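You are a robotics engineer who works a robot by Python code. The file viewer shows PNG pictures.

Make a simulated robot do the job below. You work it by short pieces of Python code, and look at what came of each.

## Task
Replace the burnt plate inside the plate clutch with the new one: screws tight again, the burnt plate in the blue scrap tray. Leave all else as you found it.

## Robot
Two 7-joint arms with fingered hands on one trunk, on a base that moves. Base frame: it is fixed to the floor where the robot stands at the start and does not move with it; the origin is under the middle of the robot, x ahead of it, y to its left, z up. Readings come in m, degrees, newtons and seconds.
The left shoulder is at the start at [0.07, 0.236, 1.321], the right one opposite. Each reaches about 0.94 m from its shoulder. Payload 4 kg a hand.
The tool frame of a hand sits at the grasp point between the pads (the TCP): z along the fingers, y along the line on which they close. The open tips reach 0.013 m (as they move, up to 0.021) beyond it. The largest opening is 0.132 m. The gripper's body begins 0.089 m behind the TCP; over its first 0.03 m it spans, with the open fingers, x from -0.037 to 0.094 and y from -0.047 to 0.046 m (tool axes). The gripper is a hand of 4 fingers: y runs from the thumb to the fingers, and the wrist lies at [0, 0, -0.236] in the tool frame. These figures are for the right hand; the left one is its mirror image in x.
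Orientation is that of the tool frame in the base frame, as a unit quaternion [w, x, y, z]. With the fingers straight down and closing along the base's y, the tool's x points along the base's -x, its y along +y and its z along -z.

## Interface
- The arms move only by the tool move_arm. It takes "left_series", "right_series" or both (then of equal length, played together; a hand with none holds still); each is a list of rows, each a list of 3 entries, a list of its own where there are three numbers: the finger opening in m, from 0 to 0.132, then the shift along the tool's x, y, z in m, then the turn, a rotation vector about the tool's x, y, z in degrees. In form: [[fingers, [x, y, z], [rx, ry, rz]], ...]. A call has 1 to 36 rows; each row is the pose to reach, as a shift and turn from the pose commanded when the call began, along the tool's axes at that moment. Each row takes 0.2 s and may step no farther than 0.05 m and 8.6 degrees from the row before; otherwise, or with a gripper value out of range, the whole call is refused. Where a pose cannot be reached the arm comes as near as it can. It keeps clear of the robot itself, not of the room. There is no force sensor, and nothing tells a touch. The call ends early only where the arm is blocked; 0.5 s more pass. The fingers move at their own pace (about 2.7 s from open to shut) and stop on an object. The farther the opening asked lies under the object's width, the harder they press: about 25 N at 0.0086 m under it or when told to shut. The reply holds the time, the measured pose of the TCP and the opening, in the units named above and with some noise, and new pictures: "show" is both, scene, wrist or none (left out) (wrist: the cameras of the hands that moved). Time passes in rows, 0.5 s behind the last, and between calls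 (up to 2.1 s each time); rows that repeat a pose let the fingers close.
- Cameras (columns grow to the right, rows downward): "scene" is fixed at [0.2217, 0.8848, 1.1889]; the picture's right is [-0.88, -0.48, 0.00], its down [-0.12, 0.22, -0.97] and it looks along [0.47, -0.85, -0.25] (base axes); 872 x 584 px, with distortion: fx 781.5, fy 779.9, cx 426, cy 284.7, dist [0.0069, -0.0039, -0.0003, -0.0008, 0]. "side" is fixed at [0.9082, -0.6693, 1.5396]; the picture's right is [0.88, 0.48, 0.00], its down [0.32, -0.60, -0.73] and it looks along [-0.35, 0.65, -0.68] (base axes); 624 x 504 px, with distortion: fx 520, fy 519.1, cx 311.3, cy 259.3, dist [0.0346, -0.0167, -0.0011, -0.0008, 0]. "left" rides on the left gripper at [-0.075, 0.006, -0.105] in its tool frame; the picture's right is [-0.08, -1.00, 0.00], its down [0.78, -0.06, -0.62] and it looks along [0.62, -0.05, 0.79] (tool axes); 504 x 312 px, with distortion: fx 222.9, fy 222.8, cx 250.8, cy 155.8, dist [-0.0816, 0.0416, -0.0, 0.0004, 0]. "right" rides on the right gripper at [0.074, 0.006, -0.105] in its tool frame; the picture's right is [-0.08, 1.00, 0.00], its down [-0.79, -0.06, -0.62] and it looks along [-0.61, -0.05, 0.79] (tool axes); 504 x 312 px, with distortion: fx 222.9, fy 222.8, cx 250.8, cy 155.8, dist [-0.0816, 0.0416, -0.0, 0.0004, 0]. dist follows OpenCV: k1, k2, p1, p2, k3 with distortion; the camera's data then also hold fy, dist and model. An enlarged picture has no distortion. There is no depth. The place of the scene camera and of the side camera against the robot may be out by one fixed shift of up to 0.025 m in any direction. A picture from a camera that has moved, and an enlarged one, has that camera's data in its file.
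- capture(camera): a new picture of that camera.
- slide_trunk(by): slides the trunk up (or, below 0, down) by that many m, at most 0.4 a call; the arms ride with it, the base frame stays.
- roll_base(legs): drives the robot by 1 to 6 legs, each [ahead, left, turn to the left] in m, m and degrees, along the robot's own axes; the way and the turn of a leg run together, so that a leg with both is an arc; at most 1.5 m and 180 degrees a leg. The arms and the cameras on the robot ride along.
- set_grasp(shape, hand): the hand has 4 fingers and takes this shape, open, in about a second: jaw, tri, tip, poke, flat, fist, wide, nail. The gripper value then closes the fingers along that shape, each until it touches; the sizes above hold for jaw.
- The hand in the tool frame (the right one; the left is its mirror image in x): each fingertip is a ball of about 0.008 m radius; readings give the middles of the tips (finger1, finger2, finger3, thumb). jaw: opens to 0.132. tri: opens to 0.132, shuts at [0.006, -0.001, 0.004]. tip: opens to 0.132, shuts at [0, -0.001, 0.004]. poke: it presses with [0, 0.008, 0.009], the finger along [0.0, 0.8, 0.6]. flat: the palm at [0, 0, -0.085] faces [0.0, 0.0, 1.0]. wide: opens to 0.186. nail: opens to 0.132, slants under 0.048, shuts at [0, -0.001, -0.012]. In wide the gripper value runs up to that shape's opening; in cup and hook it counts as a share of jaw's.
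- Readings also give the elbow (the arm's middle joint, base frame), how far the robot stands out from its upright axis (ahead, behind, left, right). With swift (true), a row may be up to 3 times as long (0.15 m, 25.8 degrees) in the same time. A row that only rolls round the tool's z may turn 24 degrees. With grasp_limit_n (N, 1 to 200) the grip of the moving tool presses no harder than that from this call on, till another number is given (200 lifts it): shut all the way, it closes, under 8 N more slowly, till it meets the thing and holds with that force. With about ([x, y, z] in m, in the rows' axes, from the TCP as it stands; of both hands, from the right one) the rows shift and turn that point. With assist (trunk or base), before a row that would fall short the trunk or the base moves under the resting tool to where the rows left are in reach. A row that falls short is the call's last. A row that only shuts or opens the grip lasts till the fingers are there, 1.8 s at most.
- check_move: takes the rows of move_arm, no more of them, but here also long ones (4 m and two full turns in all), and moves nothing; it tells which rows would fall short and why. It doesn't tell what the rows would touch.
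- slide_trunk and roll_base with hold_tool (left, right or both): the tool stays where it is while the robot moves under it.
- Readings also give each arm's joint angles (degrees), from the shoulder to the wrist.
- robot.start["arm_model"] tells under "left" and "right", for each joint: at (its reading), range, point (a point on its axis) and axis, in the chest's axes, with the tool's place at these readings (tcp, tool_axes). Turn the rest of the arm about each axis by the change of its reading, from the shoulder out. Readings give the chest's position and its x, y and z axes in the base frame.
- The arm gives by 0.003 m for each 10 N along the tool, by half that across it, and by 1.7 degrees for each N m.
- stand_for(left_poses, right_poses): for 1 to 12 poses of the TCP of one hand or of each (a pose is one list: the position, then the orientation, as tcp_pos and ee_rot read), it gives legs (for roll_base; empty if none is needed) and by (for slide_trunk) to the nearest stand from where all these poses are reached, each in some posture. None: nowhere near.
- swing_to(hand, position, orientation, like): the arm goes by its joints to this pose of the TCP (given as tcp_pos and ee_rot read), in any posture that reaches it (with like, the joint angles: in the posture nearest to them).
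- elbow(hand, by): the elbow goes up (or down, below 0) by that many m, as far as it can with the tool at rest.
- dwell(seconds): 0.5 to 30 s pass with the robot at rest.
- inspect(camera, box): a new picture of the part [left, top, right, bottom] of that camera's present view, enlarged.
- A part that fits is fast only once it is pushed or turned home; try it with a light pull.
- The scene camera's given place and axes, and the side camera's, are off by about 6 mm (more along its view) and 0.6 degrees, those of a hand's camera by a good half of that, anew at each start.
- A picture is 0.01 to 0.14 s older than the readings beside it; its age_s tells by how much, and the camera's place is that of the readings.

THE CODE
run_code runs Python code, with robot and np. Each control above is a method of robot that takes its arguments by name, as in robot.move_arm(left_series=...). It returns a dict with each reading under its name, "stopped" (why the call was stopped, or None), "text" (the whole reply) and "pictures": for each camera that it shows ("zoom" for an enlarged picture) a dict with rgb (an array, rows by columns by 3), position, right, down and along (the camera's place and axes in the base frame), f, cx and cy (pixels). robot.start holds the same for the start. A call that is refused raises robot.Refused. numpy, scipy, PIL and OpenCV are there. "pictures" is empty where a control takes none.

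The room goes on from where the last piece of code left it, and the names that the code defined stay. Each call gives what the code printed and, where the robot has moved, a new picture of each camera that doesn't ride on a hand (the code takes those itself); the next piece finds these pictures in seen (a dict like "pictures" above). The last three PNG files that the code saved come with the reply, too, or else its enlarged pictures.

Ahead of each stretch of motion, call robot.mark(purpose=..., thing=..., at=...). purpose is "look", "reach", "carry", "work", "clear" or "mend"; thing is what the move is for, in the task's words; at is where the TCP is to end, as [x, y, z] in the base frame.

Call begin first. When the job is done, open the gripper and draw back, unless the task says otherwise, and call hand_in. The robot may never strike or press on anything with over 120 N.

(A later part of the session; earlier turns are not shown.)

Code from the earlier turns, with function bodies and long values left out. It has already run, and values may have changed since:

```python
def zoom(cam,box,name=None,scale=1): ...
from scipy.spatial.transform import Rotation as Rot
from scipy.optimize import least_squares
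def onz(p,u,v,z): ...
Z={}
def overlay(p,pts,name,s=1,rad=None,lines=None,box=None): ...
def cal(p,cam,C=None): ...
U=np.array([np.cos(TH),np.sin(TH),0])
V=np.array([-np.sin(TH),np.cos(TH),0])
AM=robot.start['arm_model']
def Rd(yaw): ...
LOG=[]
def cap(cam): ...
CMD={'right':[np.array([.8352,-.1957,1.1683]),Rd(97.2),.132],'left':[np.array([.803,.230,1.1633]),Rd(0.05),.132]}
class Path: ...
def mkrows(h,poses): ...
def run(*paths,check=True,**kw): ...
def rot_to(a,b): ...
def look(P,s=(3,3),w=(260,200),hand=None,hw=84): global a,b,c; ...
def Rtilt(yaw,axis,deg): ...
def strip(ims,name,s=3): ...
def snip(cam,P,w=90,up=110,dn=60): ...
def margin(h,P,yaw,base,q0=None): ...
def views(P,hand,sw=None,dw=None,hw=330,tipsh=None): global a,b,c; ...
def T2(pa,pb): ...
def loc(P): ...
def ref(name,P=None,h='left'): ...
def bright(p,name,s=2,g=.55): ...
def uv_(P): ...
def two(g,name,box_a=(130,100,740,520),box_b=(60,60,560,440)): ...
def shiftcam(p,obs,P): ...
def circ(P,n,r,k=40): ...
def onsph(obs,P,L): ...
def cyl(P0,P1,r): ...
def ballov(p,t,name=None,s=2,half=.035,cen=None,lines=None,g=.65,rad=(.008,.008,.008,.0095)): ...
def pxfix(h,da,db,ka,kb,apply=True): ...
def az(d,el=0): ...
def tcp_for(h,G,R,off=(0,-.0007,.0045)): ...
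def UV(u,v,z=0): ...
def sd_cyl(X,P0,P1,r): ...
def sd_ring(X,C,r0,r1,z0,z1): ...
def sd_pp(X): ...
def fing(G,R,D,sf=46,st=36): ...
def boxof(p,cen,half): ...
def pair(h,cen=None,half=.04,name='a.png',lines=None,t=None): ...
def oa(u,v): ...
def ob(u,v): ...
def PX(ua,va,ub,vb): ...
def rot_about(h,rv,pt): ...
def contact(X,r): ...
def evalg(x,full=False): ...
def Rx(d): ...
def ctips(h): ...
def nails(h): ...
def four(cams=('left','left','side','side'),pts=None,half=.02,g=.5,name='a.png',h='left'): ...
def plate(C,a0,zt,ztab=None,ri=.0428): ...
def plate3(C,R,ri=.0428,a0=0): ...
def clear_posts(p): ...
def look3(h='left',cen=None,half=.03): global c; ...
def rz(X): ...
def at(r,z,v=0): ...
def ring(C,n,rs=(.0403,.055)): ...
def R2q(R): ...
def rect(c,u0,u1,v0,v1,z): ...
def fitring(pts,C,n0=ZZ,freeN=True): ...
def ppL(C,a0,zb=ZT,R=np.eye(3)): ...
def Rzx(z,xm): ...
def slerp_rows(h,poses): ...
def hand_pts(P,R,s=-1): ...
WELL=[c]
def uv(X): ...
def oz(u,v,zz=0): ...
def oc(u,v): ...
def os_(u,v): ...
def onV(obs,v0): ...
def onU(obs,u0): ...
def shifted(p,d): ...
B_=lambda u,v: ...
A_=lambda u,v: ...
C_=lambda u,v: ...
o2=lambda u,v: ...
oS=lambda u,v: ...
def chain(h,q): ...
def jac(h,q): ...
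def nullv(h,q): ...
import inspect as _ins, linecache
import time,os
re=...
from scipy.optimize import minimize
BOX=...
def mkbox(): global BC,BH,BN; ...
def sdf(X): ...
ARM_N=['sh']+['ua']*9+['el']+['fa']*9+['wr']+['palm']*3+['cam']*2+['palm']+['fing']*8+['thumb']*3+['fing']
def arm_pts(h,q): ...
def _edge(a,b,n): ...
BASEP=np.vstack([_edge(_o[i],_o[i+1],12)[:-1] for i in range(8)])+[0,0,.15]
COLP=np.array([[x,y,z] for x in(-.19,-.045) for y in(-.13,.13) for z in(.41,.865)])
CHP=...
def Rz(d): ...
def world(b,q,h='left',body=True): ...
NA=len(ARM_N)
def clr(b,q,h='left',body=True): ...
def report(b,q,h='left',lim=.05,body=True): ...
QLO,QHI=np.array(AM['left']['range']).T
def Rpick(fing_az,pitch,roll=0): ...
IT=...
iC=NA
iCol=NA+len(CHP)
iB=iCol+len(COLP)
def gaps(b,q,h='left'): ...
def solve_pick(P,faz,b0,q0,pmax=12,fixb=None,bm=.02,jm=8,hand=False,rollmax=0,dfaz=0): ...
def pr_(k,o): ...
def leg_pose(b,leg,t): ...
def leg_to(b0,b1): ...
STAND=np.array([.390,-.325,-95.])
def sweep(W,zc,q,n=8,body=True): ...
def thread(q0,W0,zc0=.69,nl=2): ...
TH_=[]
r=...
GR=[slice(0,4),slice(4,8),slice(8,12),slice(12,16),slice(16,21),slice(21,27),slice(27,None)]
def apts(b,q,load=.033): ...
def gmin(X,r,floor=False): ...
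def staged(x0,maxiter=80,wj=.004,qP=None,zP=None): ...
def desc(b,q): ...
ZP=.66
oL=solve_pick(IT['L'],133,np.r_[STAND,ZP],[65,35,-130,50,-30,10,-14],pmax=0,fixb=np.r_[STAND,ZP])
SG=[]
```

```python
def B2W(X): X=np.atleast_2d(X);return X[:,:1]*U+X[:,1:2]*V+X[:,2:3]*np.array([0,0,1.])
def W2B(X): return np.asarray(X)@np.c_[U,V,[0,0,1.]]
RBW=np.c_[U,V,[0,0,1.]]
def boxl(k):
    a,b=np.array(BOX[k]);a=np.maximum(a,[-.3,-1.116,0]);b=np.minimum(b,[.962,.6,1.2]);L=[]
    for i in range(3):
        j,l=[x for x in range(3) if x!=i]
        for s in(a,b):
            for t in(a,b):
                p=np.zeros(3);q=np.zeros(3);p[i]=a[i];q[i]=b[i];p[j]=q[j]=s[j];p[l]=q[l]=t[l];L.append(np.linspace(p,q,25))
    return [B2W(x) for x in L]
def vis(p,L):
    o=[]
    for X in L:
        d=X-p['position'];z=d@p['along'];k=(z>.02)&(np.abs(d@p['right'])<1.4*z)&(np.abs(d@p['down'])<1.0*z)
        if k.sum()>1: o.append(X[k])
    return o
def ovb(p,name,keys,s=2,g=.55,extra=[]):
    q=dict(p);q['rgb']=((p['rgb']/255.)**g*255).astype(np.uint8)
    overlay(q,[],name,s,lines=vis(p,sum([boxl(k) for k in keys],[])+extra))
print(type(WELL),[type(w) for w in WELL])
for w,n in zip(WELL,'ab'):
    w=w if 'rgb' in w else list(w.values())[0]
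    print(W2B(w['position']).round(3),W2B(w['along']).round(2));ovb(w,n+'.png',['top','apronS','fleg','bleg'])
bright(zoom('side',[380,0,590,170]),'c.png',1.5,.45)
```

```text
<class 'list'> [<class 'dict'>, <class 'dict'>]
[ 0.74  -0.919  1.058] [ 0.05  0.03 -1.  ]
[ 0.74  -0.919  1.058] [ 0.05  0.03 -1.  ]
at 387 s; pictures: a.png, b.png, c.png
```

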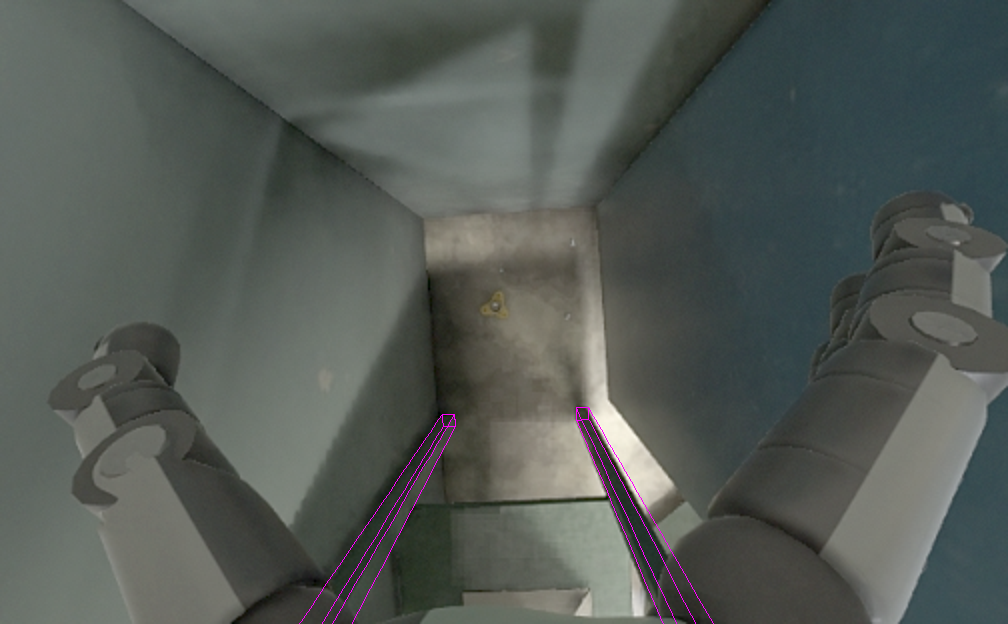

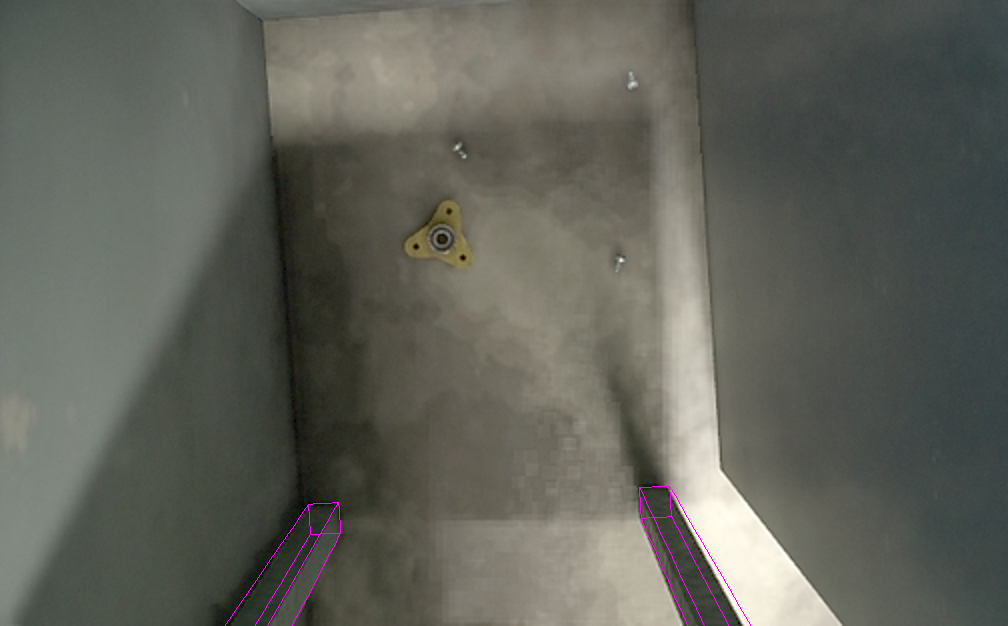

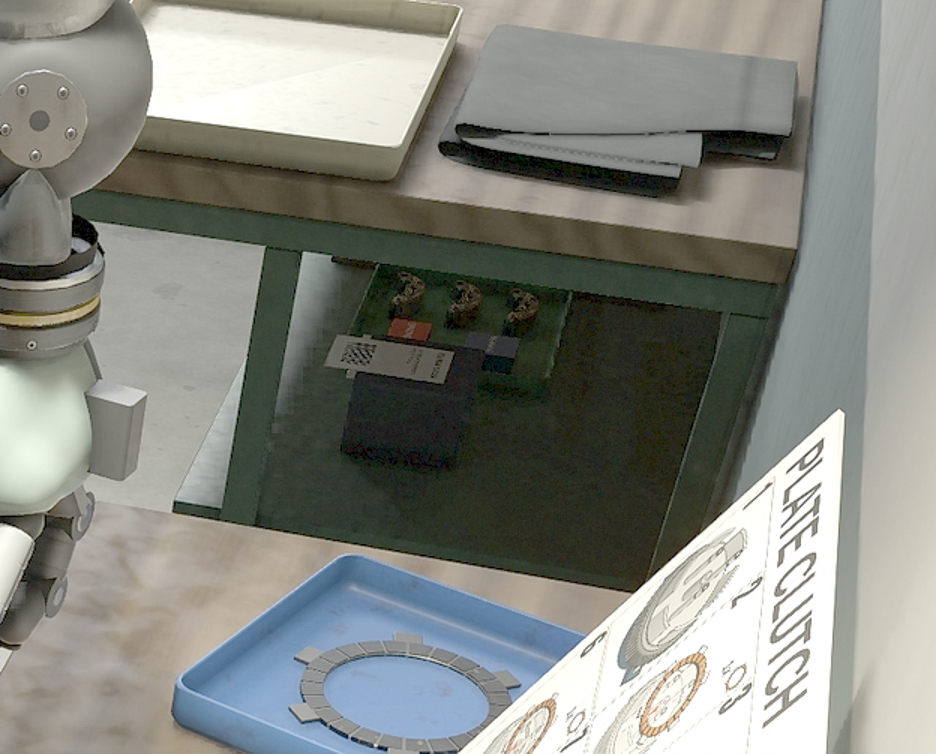

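```python
BOX['top']=[(.561,-.66,.851),(.96,.507,.881)];mkbox()
def ikh(b,P,R,el=None,q0=(100,40,-110,70,-65,40,0),h='left',we=3,jm=6):
    def f(q):
        X,r,T,Rr=world(b,q,h,body=False);m=np.minimum(q-QLO,QHI-q)
        e=np.r_[(T-P)*1000,Rot.from_matrix(Rr@R.T).as_rotvec()*200,np.exp(-np.clip(m,-20,200)/8)*.5]
        return np.r_[e,(X[10]-el)*we] if el is not None else np.r_[e,(q-q0)*.003]
    s=least_squares(f,np.clip(q0,QLO+jm+.1,QHI-jm-.1),bounds=(QLO+jm,QHI-jm),max_nfev=60);return s.x,np.linalg.norm(s.fun[:6])
def apts(b,q,load=.03):
    X,r,T,R=world(b,q,body=False)
    return np.vstack([X,T-R[:,2]*.006]),np.r_[r,load]
WJ=np.array([1,1,.7,1,.7,.7,.3])
def staged(x0,qP,want=.055,nfev=40,wj=.02,fixK=False,zc=None):
    def un(x): return np.array([x[0],x[1],x[2]*100]),np.array([x[3],x[4],x[5]*100]),x[6],x[7:].reshape(-1,7)*100
    def pts(x):
        K,W,z,Q=un(x);b=np.r_[K,z];XS=[]
        for a,c in((Q[0],Q[1]),(Q[1],Q[2])):
            for t in np.arange(5)/5: X,r=apts(b,a+(c-a)*t);XS.append(X)
        X0,r=apts([0,0,0,z],Q[2])
        for a,c in((K,W),(W,STAND)):
            lg=leg_to(a,c)
            for t in np.arange(8)/8:
                w=leg_pose(a,lg,t);XS.append(X0@Rz(w[2]).T+[w[0],w[1],0])
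        for a,c,ts in((Q[2],Q[3],np.arange(4)/4),(Q[3],qP,np.arange(3)/4)):
            for t in ts: XS.append(apts(np.r_[STAND,z],a+(c-a)*t)[0])
        return np.array(XS),r
    def f(x):
        K,W,z,Q=un(x);XS,r=pts(x);D=sdf(XS.reshape(-1,3))[:,:-1]-np.tile(r,len(XS))[:,None]
        e=np.sqrt((np.maximum(want-D,0)**4).sum(1)+1e-16)/want**2
        out=np.maximum(XS[0][:,0]+r-(.561-.05),0)/.02
        m=np.minimum(Q-QLO,QHI-Q)
        sm=np.r_[(Q[1]-Q[0])*WJ,(Q[2]-Q[1])*WJ,(Q[3]-Q[2])*WJ,(qP-Q[3])*WJ,(Q[2]-2*Q[1]+Q[0])*WJ,(Q[2]-2*Q[3]+qP)*WJ]/100*wj*10
        return np.r_[e,out,np.exp(-np.clip(m,-20,200)/8).ravel(),sm,(K[:2]-W[:2])*.5,(STAND[:2]-W[:2])*.5,(K[2]-W[2])/200,(STAND[2]-W[2])/200]
    lo=np.r_[-.15,-.32,-1.1,-.1,-.32,-1.1,.6,np.tile(QLO+4,4)/100];hi=np.r_[.3,.1,-.1,.39,.1,-.1,.7,np.tile(QHI-4,4)/100]
    if zc: lo[6]=zc-1e-4;hi[6]=zc+1e-4
    s=least_squares(f,np.clip(x0,lo+1e-5,hi-1e-5),bounds=(lo,hi),max_nfev=nfev)
    K,W,z,Q=un(s.x);XS,r=pts(s.x);return dict(K=K,W=W,z=z,Q=Q,x=s.x,c=s.cost,g=gmin(XS,r).min(1))
def prs(o):
    print('K',o['K'].round(3),'W',o['W'].round(3),'z %.3f c %.2f'%(o['z'],o['c']),(o['g']*1000).astype(int).tolist())
    for i in range(3): print('  ',desc(np.r_[o['K'],o['z']],o['Q'][i]))
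    print('  W',desc(np.r_[o['W'],o['z']],o['Q'][2]))
    for i in(2,3): print('  S',desc(np.r_[STAND,o['z']],o['Q'][i]))
def Rzy(z,y):
    z=np.array(z,float)/np.linalg.norm(z);y=np.array(y,float);y=y-z*(y@z);y/=np.linalg.norm(y);return np.c_[np.cross(y,z),y,z]
bS=np.r_[STAND,ZP]
oL13=solve_pick(IT['L'],13,bS,[65,35,-130,50,-30,10,-134],pmax=0,fixb=bS)
SG=[]
for ydir,o_ in(((-.6,.8,0),oL),((1,.1,0),oL13)):
    qB,e=ikh(bS,[.79,-1.06,.49],Rzy([0,-.3,-1],ydir),el=[.8,-.7,.7]);print(qB.round(),e)
    K=np.array([.0,-.08,-66.]);bK=np.r_[K,ZP]
    qA,e=ikh(bK,[.40,-.38,.49],Rzy([0,-.1,-1],ydir),el=[.45,.1,.85],q0=qB);print(qA.round(),e)
    t0=time.time();o=staged(np.r_[K[:2],K[2]/100,.17,-.08,-.76,ZP,np.r_[qA,(qA+qB)/2,qB,(qB+o_['q'])/2]/100],o_['q'],nfev=25,zc=ZP);SG.append(o);prs(o);print(time.time()-t0)
```

```text
[ 117.   42. -122.   57.  -73.   19.  -31.] 0.0006834906049244352
[ 148.   46. -136.  128.  -64.   26.   -3.] 0.002410267384950917
K [ -0.15   -0.035 -57.995] W [  0.184  -0.32  -78.204] z 0.660 c 2.31 [61, 58, 56, 58, 59, 51, 46, 48, 55, 39, 33, 26, 0, 5, 22, 33, 35, 37, 35, 28, 29, 36, 38, 34, 34, 26, 14, 34, 45, 44, 43, 42, 42]
   [ 125   46 -113   98  -51  -25  -10] el [ 0.4  -0.03  0.8 ] wr [ 0.36 -0.37  0.77] tcp [ 0.48 -0.54  0.66] z [ 0.5 -0.7 -0.5] y [-0.7  0.  -0.8] | 
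   [ 105   42 -107   75  -55  -10   -1] el [ 0.41 -0.09  0.73] wr [ 0.46 -0.41  0.65] tcp [ 0.54 -0.53  0.47] z [ 0.4 -0.5 -0.8] y [-0.9 -0.1 -0.4] | 
   [  98   53  -78   51  -80   22 -109] el [ 0.43 -0.03  0.7 ] wr [ 0.62 -0.27  0.71] tcp [ 0.58 -0.41  0.53] z [-0.2 -0.6 -0.8] y [-0.2  0.8 -0.6] | wr-apronF:33 fa-apronF:35 fing-shelf:44
  W [  98   53  -78   51  -80   22 -109] el [ 0.73 -0.51  0.7 ] wr [ 0.83 -0.8   0.71] tcp [ 0.74 -0.92  0.53] z [-0.4 -0.5 -0.8] y [ 0.1  0.8 -0.6] | el-poster:35 fa-apronS:41
  S [  98   53  -78   51  -80   22 -109] el [ 0.86 -0.67  0.7 ] wr [ 0.86 -0.97  0.71] tcp [ 0.74 -1.06  0.53] z [-0.5 -0.4 -0.8] y [ 0.3  0.8 -0.6] | thumb-sidewall:14 el-bleg:17 cam-sidewall:33 el-apronS:36 ua-poster:38 fa-bleg:42 ua-bleg:42 ua-apronS:43 palm-sidewall:46
  S [  76   39 -128   64  -68   38    9] el [ 0.8  -0.7   0.57] wr [ 0.76 -0.87  0.31] tcp [ 0.71 -0.74  0.12] z [-0.2  0.6 -0.8] y [-0.9  0.2  0.4] | ua-poster:43 ua-fleg:44 fing-cabinet:48 fing-fleg:48
3.482990264892578
[ 117.   42. -123.   57.  -73.   19. -153.] 0.0006669112430843342
[ 148.   46. -136.  128.  -64.   26. -124.] 0.0024103229086774596
K [  0.026  -0.222 -54.779] W [  0.199  -0.306 -80.988] z 0.660 c 0.93 [96, 71, 96, 84, 65, 82, 57, 47, 41, 25, 27, 28, 33, 33, 34, 38, 40, 31, 39, 38, 42, 47, 43, 42, 42, 33, 18, 40, 45, 45, 44, 43, 42]
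   [  58   11 -116  121  -55   89 -134] el [ 0.46 -0.35  0.47] wr [ 0.14 -0.36  0.36] tcp [ 0.1  -0.19  0.51] z [-0.2  0.7  0.7] y [ 0.2  0.7 -0.7] | 
   [ 109   98  -91  132  -71  103 -142] el [0.53 0.07 0.65] wr [ 0.58 -0.24  0.67] tcp [ 0.34 -0.22  0.67] z [-1.   0.1  0. ] y [-0.   0.1 -1. ] | 
   [  96   51  -77   65  -76   21 -112] el [ 0.6  -0.19  0.69] wr [ 0.74 -0.47  0.71] tcp [ 0.69 -0.61  0.53] z [-0.2 -0.6 -0.8] y [ 0.   0.8 -0.6] | palm-poster:31 wr-poster:36 fing-poster:36 fing-shelf:40 el-apronF:42 thumb-fleg:44 fa-poster:48 fa-apronF:48 cam-poster:49
  W [  96   51  -77   65  -76   21 -112] el [ 0.73 -0.53  0.69] wr [ 0.73 -0.84  0.71] tcp [ 0.62 -0.95  0.53] z [-0.5 -0.5 -0.8] y [ 0.4  0.7 -0.6] | el-poster:39 fa-apronS:46 thumb-cabinet:49
  S [  96   51  -77   65  -76   21 -112] el [ 0.85 -0.67  0.69] wr [ 0.77 -0.97  0.71] tcp [ 0.64 -1.05  0.53] z [-0.6 -0.3 -0.8] y [ 0.5  0.6 -0.6] | cam-sidewall:18 el-bleg:25 thumb-sidewall:34 ua-poster:41 el-apronS:46 ua-bleg:47
  S [  77   40 -124   56  -64   31  -22] el [ 0.8  -0.7   0.58] wr [ 0.78 -0.91  0.33] tcp [ 0.74 -0.82  0.11] z [-0.2  0.4 -0.9] y [-0.7  0.6  0.4] | ua-poster:44 ua-fleg:44
3.2888023853302
at 387 s; pictures: none, as the robot has not moved
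```

```python
print(AM['right']['range'],AM['right']['at'])
def pick2(h,P,fa,b0,q0,pmax,want=.06,dfa=0,fixb=None,nfev=50,ro=0):
    def un(x): return np.array([x[0],x[1],x[2]*100,x[3]]),x[4:11]*100,x[11]*100,x[12]*100
    def f(x):
        b,q,p,a=un(x);X,r,T,R=world(b,q,h);D=sdf(X)-r[:,None];D[21:,-1]=1
        e=np.sqrt((np.maximum(want-D[:21],0)**4).sum(1)+1e-16)/want**2
        eb=np.maximum(.022-np.r_[D[iC:iCol].min(1),.561-X[iCol:iB,0],D[iB:].min(1)],0)/.004
        Xl=(X[:NA]-[b[0],b[1],0])@Rz(b[2]);db=np.c_[np.hypot(Xl[:,0],Xl[:,1])-.285,Xl[:,2]-.25];db=np.linalg.norm(np.maximum(db,0),axis=1)+np.minimum(db.max(1),0)-r[:NA]
        d=np.abs(Xl[4:]-[.05,0,b[3]-.018])-[.095,.16,.168];dc=np.linalg.norm(np.maximum(d,0),axis=1)+np.minimum(d.max(1),0)-r[4:NA]
        m=np.minimum(q-QLO,QHI-q)
        return np.r_[(T-P)*300,Rot.from_matrix(R@Rpick(a,p,ro).T).as_rotvec()*60,e,eb,np.maximum(.025-np.r_[db,dc],0)/.01,np.exp(-np.clip(m,-20,200)/5),p/200]
    lo=np.r_[-1,-1,-3,.52,QLO/100,-pmax/100-1e-4,(fa-dfa)/100-1e-4];hi=np.r_[1,1,3,1.46,QHI/100,pmax/100+1e-4,(fa+dfa)/100+1e-4]
    if fixb is not None:
        for i,v in enumerate(fixb): v=v/100 if i==2 else v;lo[i]=v-1e-4;hi[i]=v+1e-4
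    s=least_squares(f,np.clip(np.r_[b0[0],b0[1],b0[2]/100,b0[3],np.array(q0)/100,0,fa/100],lo+1e-5,hi-1e-5),bounds=(lo,hi),max_nfev=nfev)
    b,q,p,a=un(s.x);return dict(b=b,q=q,p=p,fa=a,c=s.cost,e=np.linalg.norm(s.fun[:6]),h=h)
def pr2(k,o):
    X,r,T,R=world(o['b'],o['q'],o['h'],body=False)
    print(k,o['h'],'fa %.0f'%o['fa'],np.round(o['b'],3),np.round(o['q']).astype(int),'p %.0f c %.2f e %.2f'%(o['p'],o['c'],o['e']),'sh',X[0].round(2),'el',X[10].round(2),report(o['b'],o['q'],o['h'],lim=.04))
rng=np.random.default_rng(0);t0=time.time();US={}
for k,fa,pm in[('L',13,30),('L',73,30),('s2',-20,20),('s3',35,25)]:
    for h,b0 in(('right',[.42,-.15,-10,.53]),('right',[.5,-.2,10,.53]),('left',[.25,-.3,-80,.53])):
        best=None
        for tr in range(3):
            q0=[rng.uniform(10,40),rng.uniform(0,30),rng.uniform(-30,30),rng.uniform(20,50),0,-70,rng.uniform(-150,150)]
            o=pick2(h,IT[k],fa,b0,q0,pm,nfev=40)
            if best is None or o['c']<best['c']: best=o
        pr2(k,best)
print(time.time()-t0)
```

```text
[[-66.0, 170.0], [-23.0, 147.0], [-147.0, 147.0], [2.0, 144.0], [-84.0, 84.0], [-115.0, 115.0], [-172.0, 172.0]] [-29.24, 143.5, 30.36, 108.62, -61.53, 37.74, 56.72]
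L right fa 13 [  0.398  -0.096 -13.845   0.531] [ 34  36  10  40 -27 -65 -28] p -19 c 9.96 e 0.37 sh [ 0.41 -0.34  0.53] el [ 0.54 -0.59  0.32] fa-fleg:-31 el-handles:-12 fa-handles:-4 fa-cabinet:-2 ua-handles:15 el-cabinet:15 el-fleg:17 chest-shelf:21
L right fa 13 [ 0.342 -0.219  1.95   0.52 ] [  36    2   60   75   57  -44 -134] p -30 c 0.58 e 0.11 sh [ 0.42 -0.45  0.52] el [ 0.63 -0.49  0.25] ua-shelf:15 fa-fleg:17
L left fa 13 [  0.213  -0.315 -69.793   0.52 ] [ 35  12   9  53 -28 -57  97] p -30 c 1.24 e 0.14 sh [ 0.46 -0.3   0.52] el [ 0.61 -0.48  0.26] fa-fleg:3 ua-shelf:12 base-handles:21
L right fa 73 [ 0.353 -0.278  5.496  0.52 ] [ 38   3  82  89  55 -76 152] p -30 c 3.21 e 0.19 sh [ 0.44 -0.51  0.52] el [ 0.66 -0.53  0.25] ua-shelf:-4 fa-fleg:-1 el-fleg:33 ua-fleg:35
L right fa 73 [  0.469  -0.123 -17.181   0.532] [ 24  36  27  49 -58 -59 -71] p -17 c 28.97 e 3.00 sh [ 0.46 -0.37  0.53] el [ 0.53 -0.62  0.3 ] el-handles:-42 fa-cabinet:-27 fa-handles:-16 ua-handles:-14 el-cabinet:-14 fa-fleg:-8 chest-shelf:9 chest-poster:10 ua-cabinet:15 el-fleg:15 ua-fleg:30
L left fa 73 [  0.195  -0.318 -75.079   0.523] [ 44   6   1  38  39 -61 107] p -26 c 7.75 e 0.10 sh [ 0.44 -0.32  0.52] el [ 0.54 -0.57  0.3 ] fa-fleg:-26 fa-cabinet:-6 fa-handles:0 el-handles:6 el-fleg:19 base-handles:22 ua-handles:33 el-cabinet:33
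s2 right fa -20 [ 0.41  -0.035 -7.649  0.543] [ 12  30  46  58  11 -77 -50] p -17 c 6.90 e 0.04 sh [ 0.45 -0.28  0.54] el [ 0.5  -0.48  0.26] fa-fleg:-23 fa-cabinet:-9 fa-handles:1 chest-shelf:21 thumb-cabinet:26
s2 right fa -20 [  0.398   0.025 -13.253   0.525] [ 30  41  27  32  -4 -67 -33] p -18 c 7.15 e 0.05 sh [ 0.41 -0.22  0.53] el [ 0.5  -0.49  0.32] fa-fleg:-24 fa-cabinet:-8 fa-handles:1 chest-shelf:21 thumb-cabinet:27
s2 left fa -20 [  0.243  -0.261 -80.308   0.566] [ 32  -1  13  55   6 -79  43] p -9 c 7.05 e 0.08 sh [ 0.49 -0.29  0.57] el [ 0.53 -0.49  0.29] fa-fleg:-21 fa-cabinet:-8 fa-handles:5 thumb-cabinet:25
s3 right fa 35 [ 0.407 -0.14  -9.01   0.521] [ 26  29  47  49  -3 -63 -94] p -24 c 8.40 e 0.20 sh [ 0.44 -0.38  0.52] el [ 0.56 -0.59  0.27] fa-fleg:-28 el-handles:-7 fa-cabinet:-5 el-fleg:-2 fa-handles:3 ua-handles:9 el-cabinet:11 chest-shelf:21 ua-fleg:23 ua-cabinet:37
s3 right fa 35 [ 0.398 -0.279 11.519  0.566] [ 19  61  16   8 -67 -38 -21] p 5 c 11.19 e 0.04 sh [ 0.51 -0.5   0.57] el [ 0.65 -0.78  0.42] ua-fleg:-30 ua-cabinet:-14 ua-handles:-3 chest-shelf:25 ua-shelf:26
s3 left fa 35 [  0.229  -0.334 -88.411   0.528] [ 29  12  22  58  12 -64  87] p -25 c 8.19 e 0.29 sh [ 0.47 -0.4   0.53] el [ 0.55 -0.59  0.25] fa-fleg:-28 fa-cabinet:-7 el-handles:-5 el-fleg:1 fa-handles:2 ua-handles:13 el-cabinet:16 base-handles:22 ua-fleg:24 ua-shelf:39
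9.307230472564697
at 387 s; pictures: none, as the robot has not moved
```

```python
WT=np.ones(len(BN)-1);WT[BN.index('poster')]=1.3
def bodyg(b):
    Rb=Rz(b[2]);o=np.array([b[0],b[1],0]);ch=np.array([.003,0,b[3]])
    c=sdf((CHP+ch)@Rb.T+o).min(1);co=.561-(COLP[::2]@Rb.T+o)[:,0];ba=sdf(BASEP[::2]@Rb.T+o)[:,:-1].min(1)
    return np.r_[c,co,ba]
def plan(seq,B0,Q0,z0,P,Rg,want=.055,nfev=40,wj=.02,fix={},zfree=True,wa=.5):
    """seq: 'a' arm step, 'b' base leg; B0 base poses, Q0 postures; last posture is the pick"""
    nb=len(B0);nq=len(Q0)
    def un(x): return x[1:1+3*nb].reshape(-1,3)*[1,1,100],x[1+3*nb:].reshape(-1,7)*100,x[0]
    def pts(x,dense=1):
        B,Q,z=un(x);i=j=0;XS=[];tag=[]
        for k,s in enumerate(seq):
            if s=='a':
                n=5*dense
                for t in np.arange(n)/n: X,r=apts(np.r_[B[i],z],Q[j]+(Q[j+1]-Q[j])*t);XS.append(X);tag.append(k)
                j+=1
            else:
                X0,r=apts([0,0,0,z],Q[j]);lg=leg_to(B[i],B[i+1]);n=8*dense
                for t in np.arange(n)/n:
                    w=leg_pose(B[i],lg,t);XS.append(X0@Rz(w[2]).T+[w[0],w[1],0]);tag.append(k)
                i+=1
        XS.append(apts(np.r_[B[-1],z],Q[-1])[0]);tag.append(len(seq))
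        return np.array(XS),r,np.array(tag)
    def f(x):
        B,Q,z=un(x);XS,r,tag=pts(x);D=sdf(XS.reshape(-1,3))[:,:-1]-np.tile(r,len(XS))[:,None]
        e=np.sqrt(((np.maximum(want-D,0)*WT)**6).sum(1)+1e-24)/want**3*3
        out=np.maximum(XS[0][:,0]+r-(.561-.05),0)/.02
        m=np.minimum(Q-QLO,QHI-Q);X,_,T,R=world(np.r_[B[-1],z],Q[-1],body=False);RA=chain('left',Q[0])[3]
        fl=np.maximum(.03-(XS[-5:-1,-1,2]-P[2]),0)/.02
        return np.r_[e,out,(T-P)*300,Rot.from_matrix(R@Rg.T).as_rotvec()*60,np.exp(-np.clip(m,-20,200)/8).ravel(),(np.diff(Q,axis=0)*WJ).ravel()/10*wj,
          np.diff(B[:,:2],axis=0).ravel()*.7,np.diff(B[:,2])/150,np.maximum(.026-bodyg(np.r_[B[-1],z]),0)/.005,RA[:2,2]*wa,fl]
    x0=np.r_[z0,(np.array(B0)/[1,1,100]).ravel(),np.array(Q0).ravel()/100]
    lo=np.r_[.58,np.tile([-.12,-.34,-1.15],nb),np.tile(QLO+4,nq)/100];hi=np.r_[.71,np.tile([.42,.1,-.1],nb),np.tile(QHI-4,nq)/100]
    for i,v in fix.items(): lo[i]=v-1e-4;hi[i]=v+1e-4
    s=least_squares(f,np.clip(x0,lo+1e-5,hi-1e-5),bounds=(lo,hi),max_nfev=nfev)
    B,Q,z=un(s.x);XS,r,tag=pts(s.x,3);D=sdf(XS.reshape(-1,3))[:,:-1].reshape(len(XS),len(r),-1)-r[:,None];rep=[]
    for k in range(len(seq)+1):
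        d=D[tag==k].min(0);o={}
        for i,j in zip(*np.where(d<.045)):
            n=(ARM_N+['load'])[i]+'-'+BN[j];o[n]=min(o.get(n,1),d[i,j])
        rep.append(' '.join('%s:%d'%(n,v*1000) for n,v in sorted(o.items(),key=lambda e:e[1])))
    return dict(seq=seq,B=B,Q=Q,z=z,c=s.cost,m=D.min(),rep=rep)
def prp(o):
    print('== z %.3f c %.2f min %.0f'%(o['z'],o['c'],o['m']*1000));i=j=0
    for k,s in enumerate(o['seq']+'.'):
        print(' ',o['B'][i].round(3),desc(np.r_[o['B'][i],o['z']],o['Q'][j]).split('|')[0]);print('     ',s,o['rep'][k])
        if s=='a': j+=1
        else: i+=1
t0=time.time();R1=[]
for ydir in((-.6,.8,0),(1,.1,0),(0,-1,.3),(-1,0,0),(.6,.8,0)):
    qB,e=ikh(bS,[.76,-1.04,.50],Rzy([-.2,-.3,-1],ydir),el=[.8,-.7,.7])
    K=np.array([-.02,-.12,-60.]);qA,e=ikh(np.r_[K,ZP],[.40,-.38,.49],Rzy([0,-.1,-1],ydir),el=[.45,.1,.85],q0=qB)
    fa=min([13,133,253],key=lambda a:abs(((a-147-qB[6])+180)%360-180));qP=oL['q'].copy();qP[6]+=fa-133
    o=plan('aabbaa',[K,[.19,-.22,-76],[.39,-.3,-95]],[qA,(qA+qB)/2,qB,(qB+qP)/2,qP],ZP,IT['L'],Rpick(fa,0),nfev=50);o['fa']=fa;R1.append(o);print(ydir,fa,round(o['c'],2),round(o['m']*1000),round(time.time()-t0))
R1.sort(key=lambda o:o['c']);prp(R1[0]);prp(R1[1])
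```

```text
(-0.6, 0.8, 0) 133 3.77 9 12
(1, 0.1, 0) 13 0.92 -12 24
(0, -1, 0.3) 253 3.69 15 38
(-1, 0, 0) 133 5.74 14 50
(0.6, 0.8, 0) 13 3.75 11 64
== z 0.606 c 0.92 min -12
  [  0.213   0.093 -91.146] [  72    7 -119   98  -59  -17   38] el [ 0.46 -0.31  0.49] wr [ 0.21 -0.25  0.28] tcp [ 0.2  -0.23  0.05] z [-0.   0.1 -1. ] y [-0.6  0.8  0.1] 
      a el-apronF:40 ua-apronF:43
  [  0.213   0.093 -91.146] [ 128   59 -111  134  -74  104   51] el [ 0.73 -0.15  0.73] wr [ 0.46 -0.3   0.65] tcp [ 0.41 -0.07  0.61] z [-0.2  1.  -0.2] y [-0.7 -0.   0.8] 
      a thumb-fleg:-11 load-fleg:-2 palm-fleg:22 fing-poster:27 fing-shelf:30 cam-fleg:33 thumb-handles:33 fing-fleg:33 wr-apronF:36 fa-apronF:38 el-poster:43 load-handles:44
  [  0.213   0.093 -91.146] [ 116   55 -103   60  -75    8 -130] el [ 0.71 -0.19  0.7 ] wr [ 0.72 -0.5   0.71] tcp [ 0.71 -0.62  0.51] z [-0.1 -0.5 -0.9] y [ 0.7  0.6 -0.4] 
      b thumb-fleg:30 wr-apronS:35 fing-shelf:36 fa-apronS:37 palm-poster:39 fing-poster:39 palm-fleg:39 el-poster:43
  [  0.183  -0.311 -84.957] [ 116   55 -103   60  -75    8 -130] el [ 0.71 -0.54  0.7 ] wr [ 0.75 -0.84  0.71] tcp [ 0.75 -0.96  0.51] z [-0.  -0.5 -0.9] y [ 0.7  0.6 -0.4] 
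      b el-apronS:36 load-sidewall:36 ua-poster:40 thumb-sidewall:41 cam-sidewall:41 fa-apronS:43
  [  0.341  -0.327 -93.537] [ 116   55 -103   60  -75    8 -130] el [ 0.83 -0.63  0.7 ] wr [ 0.83 -0.94  0.71] tcp [ 0.81 -1.06  0.51] z [-0.1 -0.5 -0.9] y [ 0.8  0.5 -0.4] 
      a load-sidewall:32 el-apronS:36 cam-sidewall:37 thumb-sidewall:37 ua-poster:39 el-bleg:41
  [  0.341  -0.327 -93.537] [ 112   53 -125   77  -64   43  -94] el [ 0.82 -0.65  0.68] wr [ 0.76 -0.94  0.55] tcp [ 0.64 -0.92  0.34] z [-0.5  0.1 -0.9] y [ 0.5  0.8 -0.2] 
      a ua-fleg:29 ua-poster:36
  [  0.341  -0.327 -93.537] [  73   44 -125   51  -44   17 -145] el [ 0.78 -0.67  0.51] wr [ 0.81 -0.9   0.25] tcp [ 0.81 -0.9   0.02] z [-0. -0. -1.] y [ 1.   0.2 -0. ] 
      . ua-fleg:28 ua-poster:34 fing-backwall:41
== z 0.585 c 3.69 min 15
  [ -0.12   -0.34  -52.506] [  91   73 -120  110  -59   -7   74] el [ 0.44 -0.15  0.57] wr [ 0.45 -0.41  0.36] tcp [ 0.45 -0.42  0.13] z [-0.  -0.1 -1. ] y [-0.2 -1.   0.1] 
      a wr-shelf:42
  [ -0.12   -0.34  -52.506] [ 113   97 -105  106  -58   48   80] el [ 0.38 -0.03  0.57] wr [ 0.56 -0.31  0.55] tcp [ 0.45 -0.48  0.43] z [-0.5 -0.7 -0.5] y [ 0.2 -0.7  0.7] 
      a fa-apronF:35 wr-apronF:38 thumb-poster:39
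  [ -0.12   -0.34  -52.506] [104  72 -66  58 -79  27  40] el [ 0.44 -0.16  0.63] wr [ 0.69 -0.31  0.73] tcp [ 0.7  -0.52  0.62] z [ 0.  -0.9 -0.5] y [-0.2 -0.5  0.9] 
      b wr-apronS:15 cam-fleg:17 fing-fleg:23 wr-poster:26 fa-apronS:26 palm-poster:29 thumb-poster:29 fa-poster:31 fa-apronF:33 el-poster:37 wr-apronF:37 palm-apronS:42 fa-fleg:42
  [  0.139  -0.34  -90.642] [104  72 -66  58 -79  27  40] el [ 0.69 -0.54  0.63] wr [ 0.79 -0.82  0.73] tcp [ 0.67 -0.99  0.62] z [-0.5 -0.7 -0.5] y [-0.4 -0.2  0.9] 
      b fing-sidewall:27 ua-poster:36 load-sidewall:36 el-poster:39 fa-fleg:39 ua-fleg:39 el-fleg:40 fing-cabinet:42
  [   0.352   -0.277 -108.273] [104  72 -66  58 -79  27  40] el [ 0.82 -0.64  0.63] wr [ 0.83 -0.93  0.73] tcp [ 0.66 -1.06  0.62] z [-0.7 -0.5 -0.5] y [-0.5 -0.1  0.9] 
      a fing-sidewall:25 load-sidewall:32 fing-cabinet:33 ua-poster:35
  [   0.352   -0.277 -108.273] [ 115   70 -126   52  -72   46  -35] el [ 0.81 -0.64  0.63] wr [ 0.88 -0.94  0.55] tcp [ 0.75 -0.99  0.35] z [-0.5 -0.2 -0.8] y [-0.7  0.7  0.3] 
      a ua-fleg:25 ua-poster:35 wr-backwall:38
  [   0.352   -0.277 -108.273] [  68   62 -113   54  -48   14   91] el [ 0.78 -0.67  0.5 ] wr [ 0.81 -0.9   0.25] tcp [ 0.81 -0.9   0.02] z [-0. -0. -1.] y [-0.3 -1.   0. ] 
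      . ua-fleg:25 ua-poster:33 el-shelf:41 ua-shelf:44
at 387 s; pictures: none, as the robot has not moved
```

```python
for k in ['r0','l0','r1','r2','r_0']:
    p=Z[k];print(k,W2B(p['position']).round(2),W2B(p['along']).round(2),p['rgb'].shape)
print(robot.start['right_tcp_pos'],robot.start['right_elbow'],robot.start['stands out'])
bright(Z['r0'],'a.png',2,.6);bright(Z['sc0'],'b.png',1.2,.6);bright(Z['l0'],'c.png',2,.6)
```

```text
r0 [ 0.39 -0.35  1.28] [ 0.6  -0.12 -0.79] (312, 504, 3)
l0 [0.69 0.15 1.27] [-0.62  0.03 -0.79] (312, 504, 3)
r1 [ 0.8  -0.37  1.27] [ 0.05  0.62 -0.79] (312, 504, 3)
r2 [ 0.68 -0.2   1.17] [-0.    0.62 -0.79] (312, 504, 3)
r_0 [ 0.39 -0.35  1.28] [ 0.6  -0.12 -0.79] (313, 504, 3)
[0.5036, -0.3095, 1.1734] [0.238, -0.4292, 1.5593] [0.695, 0.288, 0.465, 0.513]
at 387 s; pictures: a.png, b.png, c.png
```

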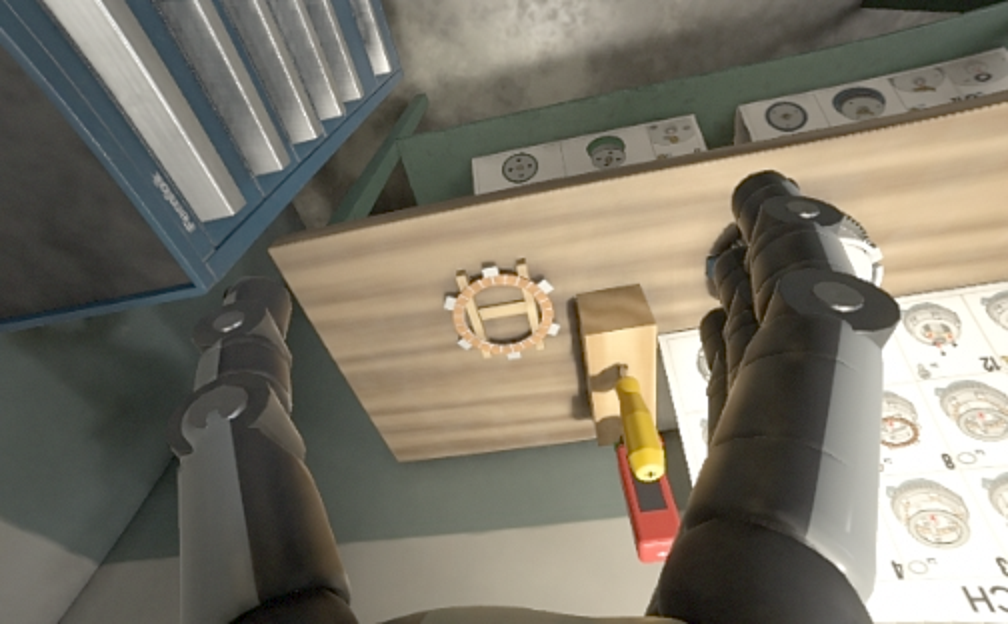

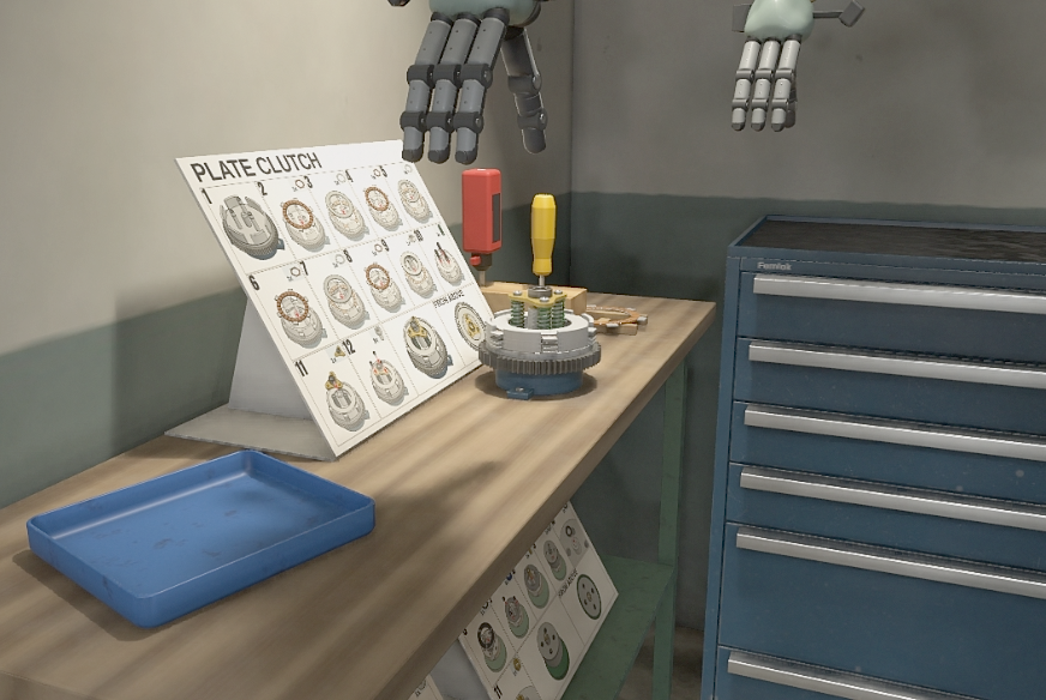

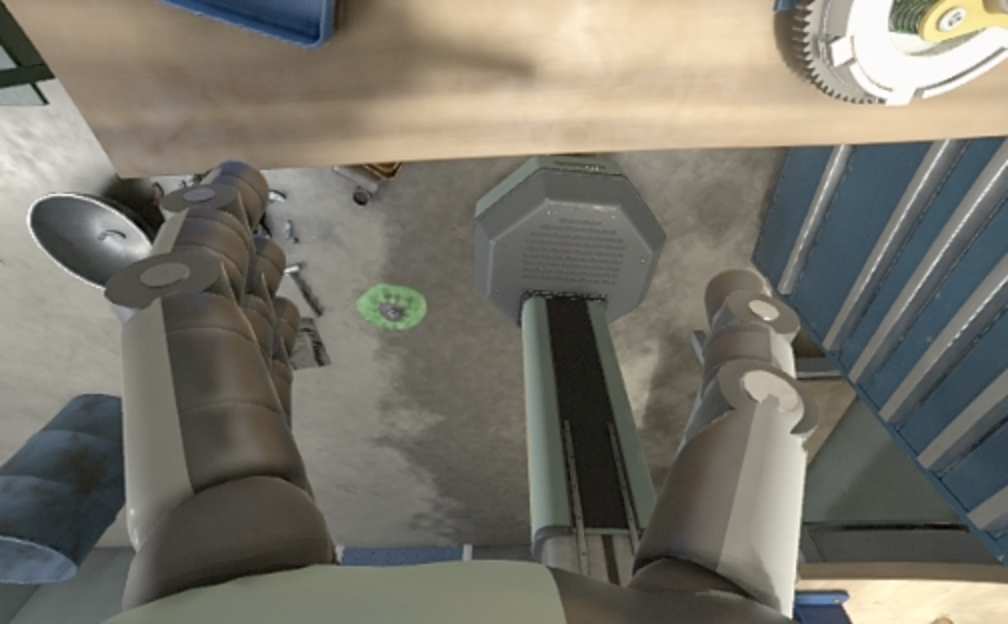

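```python
p=cal(Z['l0'],'left');print([W2B(onz(p,u,v,z)).round(2) for u,v,z in[(376,131,0),(400,285,.85),(345,285,.85),(400,182,0),(500,281,.85),(180,278,0)]])
h='right';print(W2B(CMD[h][1][:,1]).round(2),W2B(CMD[h][1][:,2]).round(2))
PT=UV(.66,-.90,1.04)
robot.mark(purpose='clear',thing='corner where the lifter and screws lie',at=PT.tolist())
pa=Path(h).curve([UV(.75,-.91,1.02)],PT,Rd(97.15),g=.15,step=.03,v0=.5,v1=.5)
run(pa)
w=cal(cap('right'),'right');ovb(w,'a.png',['top','apronS','fleg','bleg','shelf'],s=2.4);bright(w,'b.png',2.4,.5);RV=[w]
```

```text
[array([-0.13, -0.68,  0.  ]), array([-0.46, -0.52,  0.85]), array([-0.43, -0.25,  0.85]), array([-0.64, -1.04,  0.  ]), array([-0.41, -0.93,  0.85]), array([-2.34,  1.22,  0.  ])]
[-1. -0.  0.] [-0.   -0.59 -0.81]
t 389.1 stopped None
right [ 0.7615 -0.8108  1.0391] yaw 97.1 z [ 0.0038  0.0073 -1.    ] gap 0.1494 [113, 63, -124, 58, -84, 16, -105]
 rows 7 reading-cmd mm [-5.4  0.1 -0.9]
at 389 s; pictures: scene, side, a.png, b.png
```

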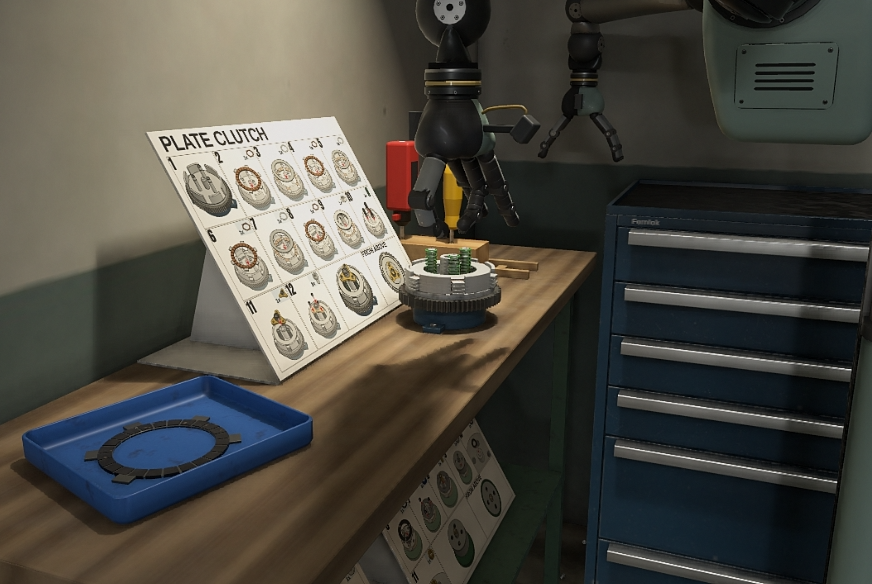

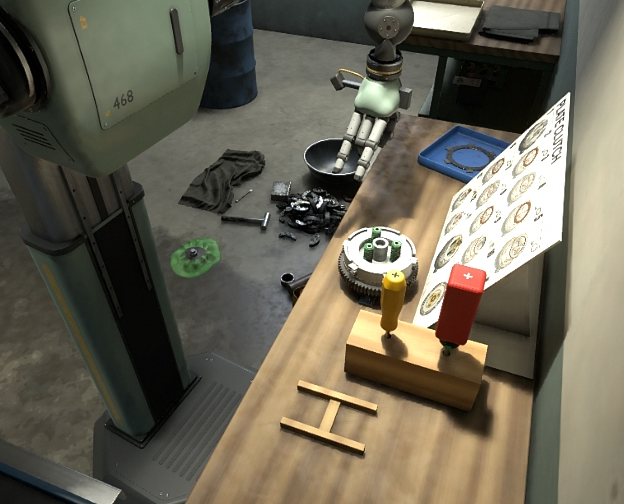

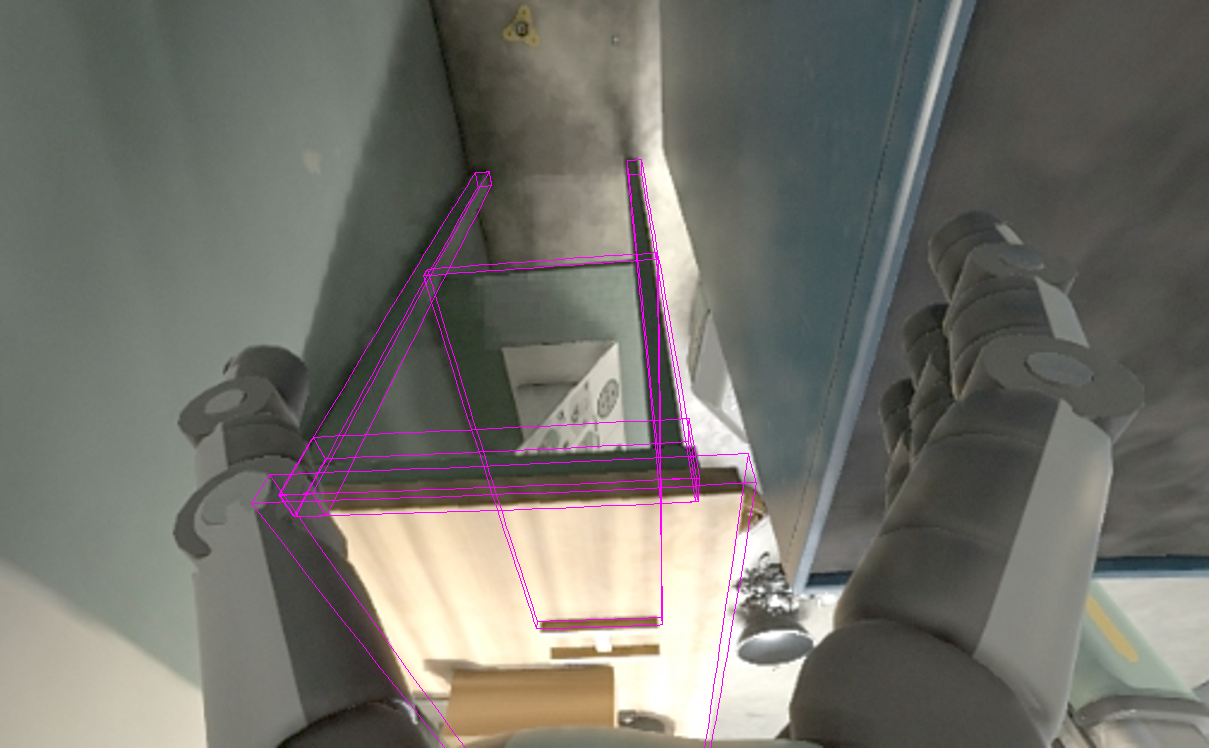

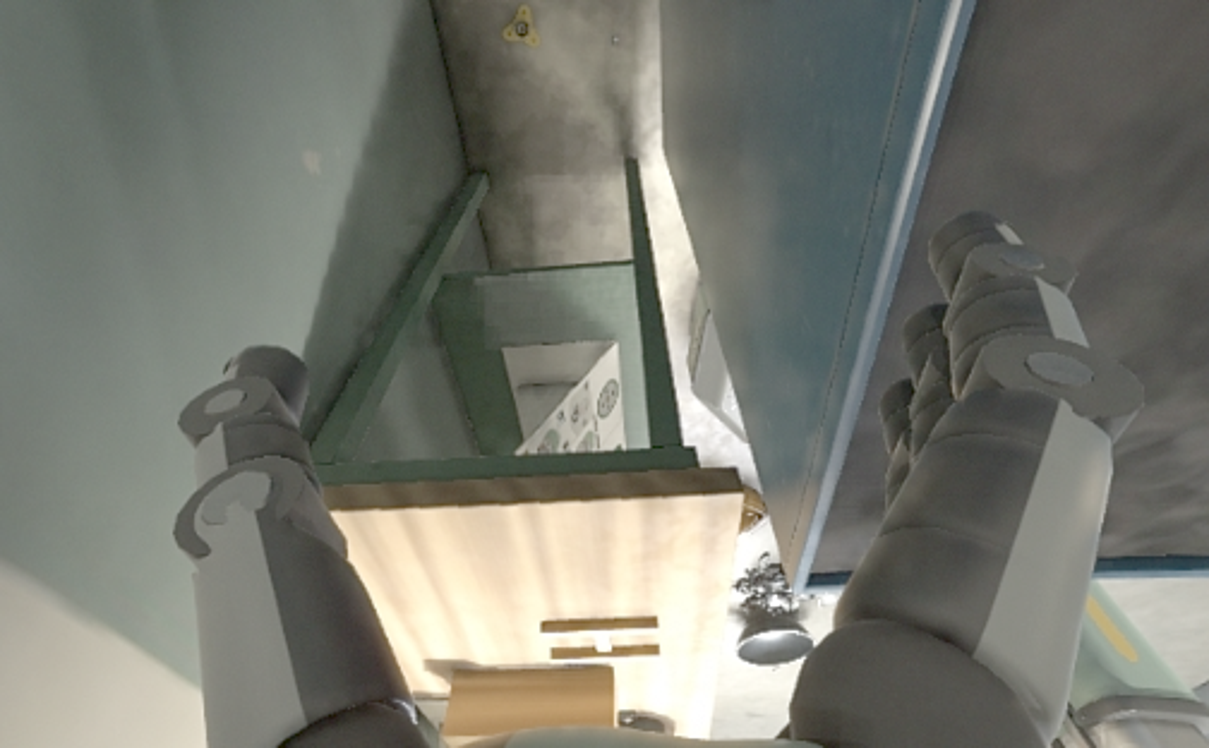

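```python
z1=cal(zoom('right',[170,55,330,215]),'right');z2=cal(zoom('right',[195,125,325,206]),'right');z3=cal(zoom('scene',[390,330,660,584]),'scene')
print(z1['rgb'].shape,z2['rgb'].shape,z3['rgb'].shape)
bright(z1,'a.png',3,.55);bright(z2,'b.png',2.4,.6);bright(z3,'c.png',1.6,.5);RV+=[z1,z2,z3]
```

```text
(313, 504, 3) (313, 504, 3) (583, 872, 3)
at 389 s; pictures: a.png, b.png, c.png
```

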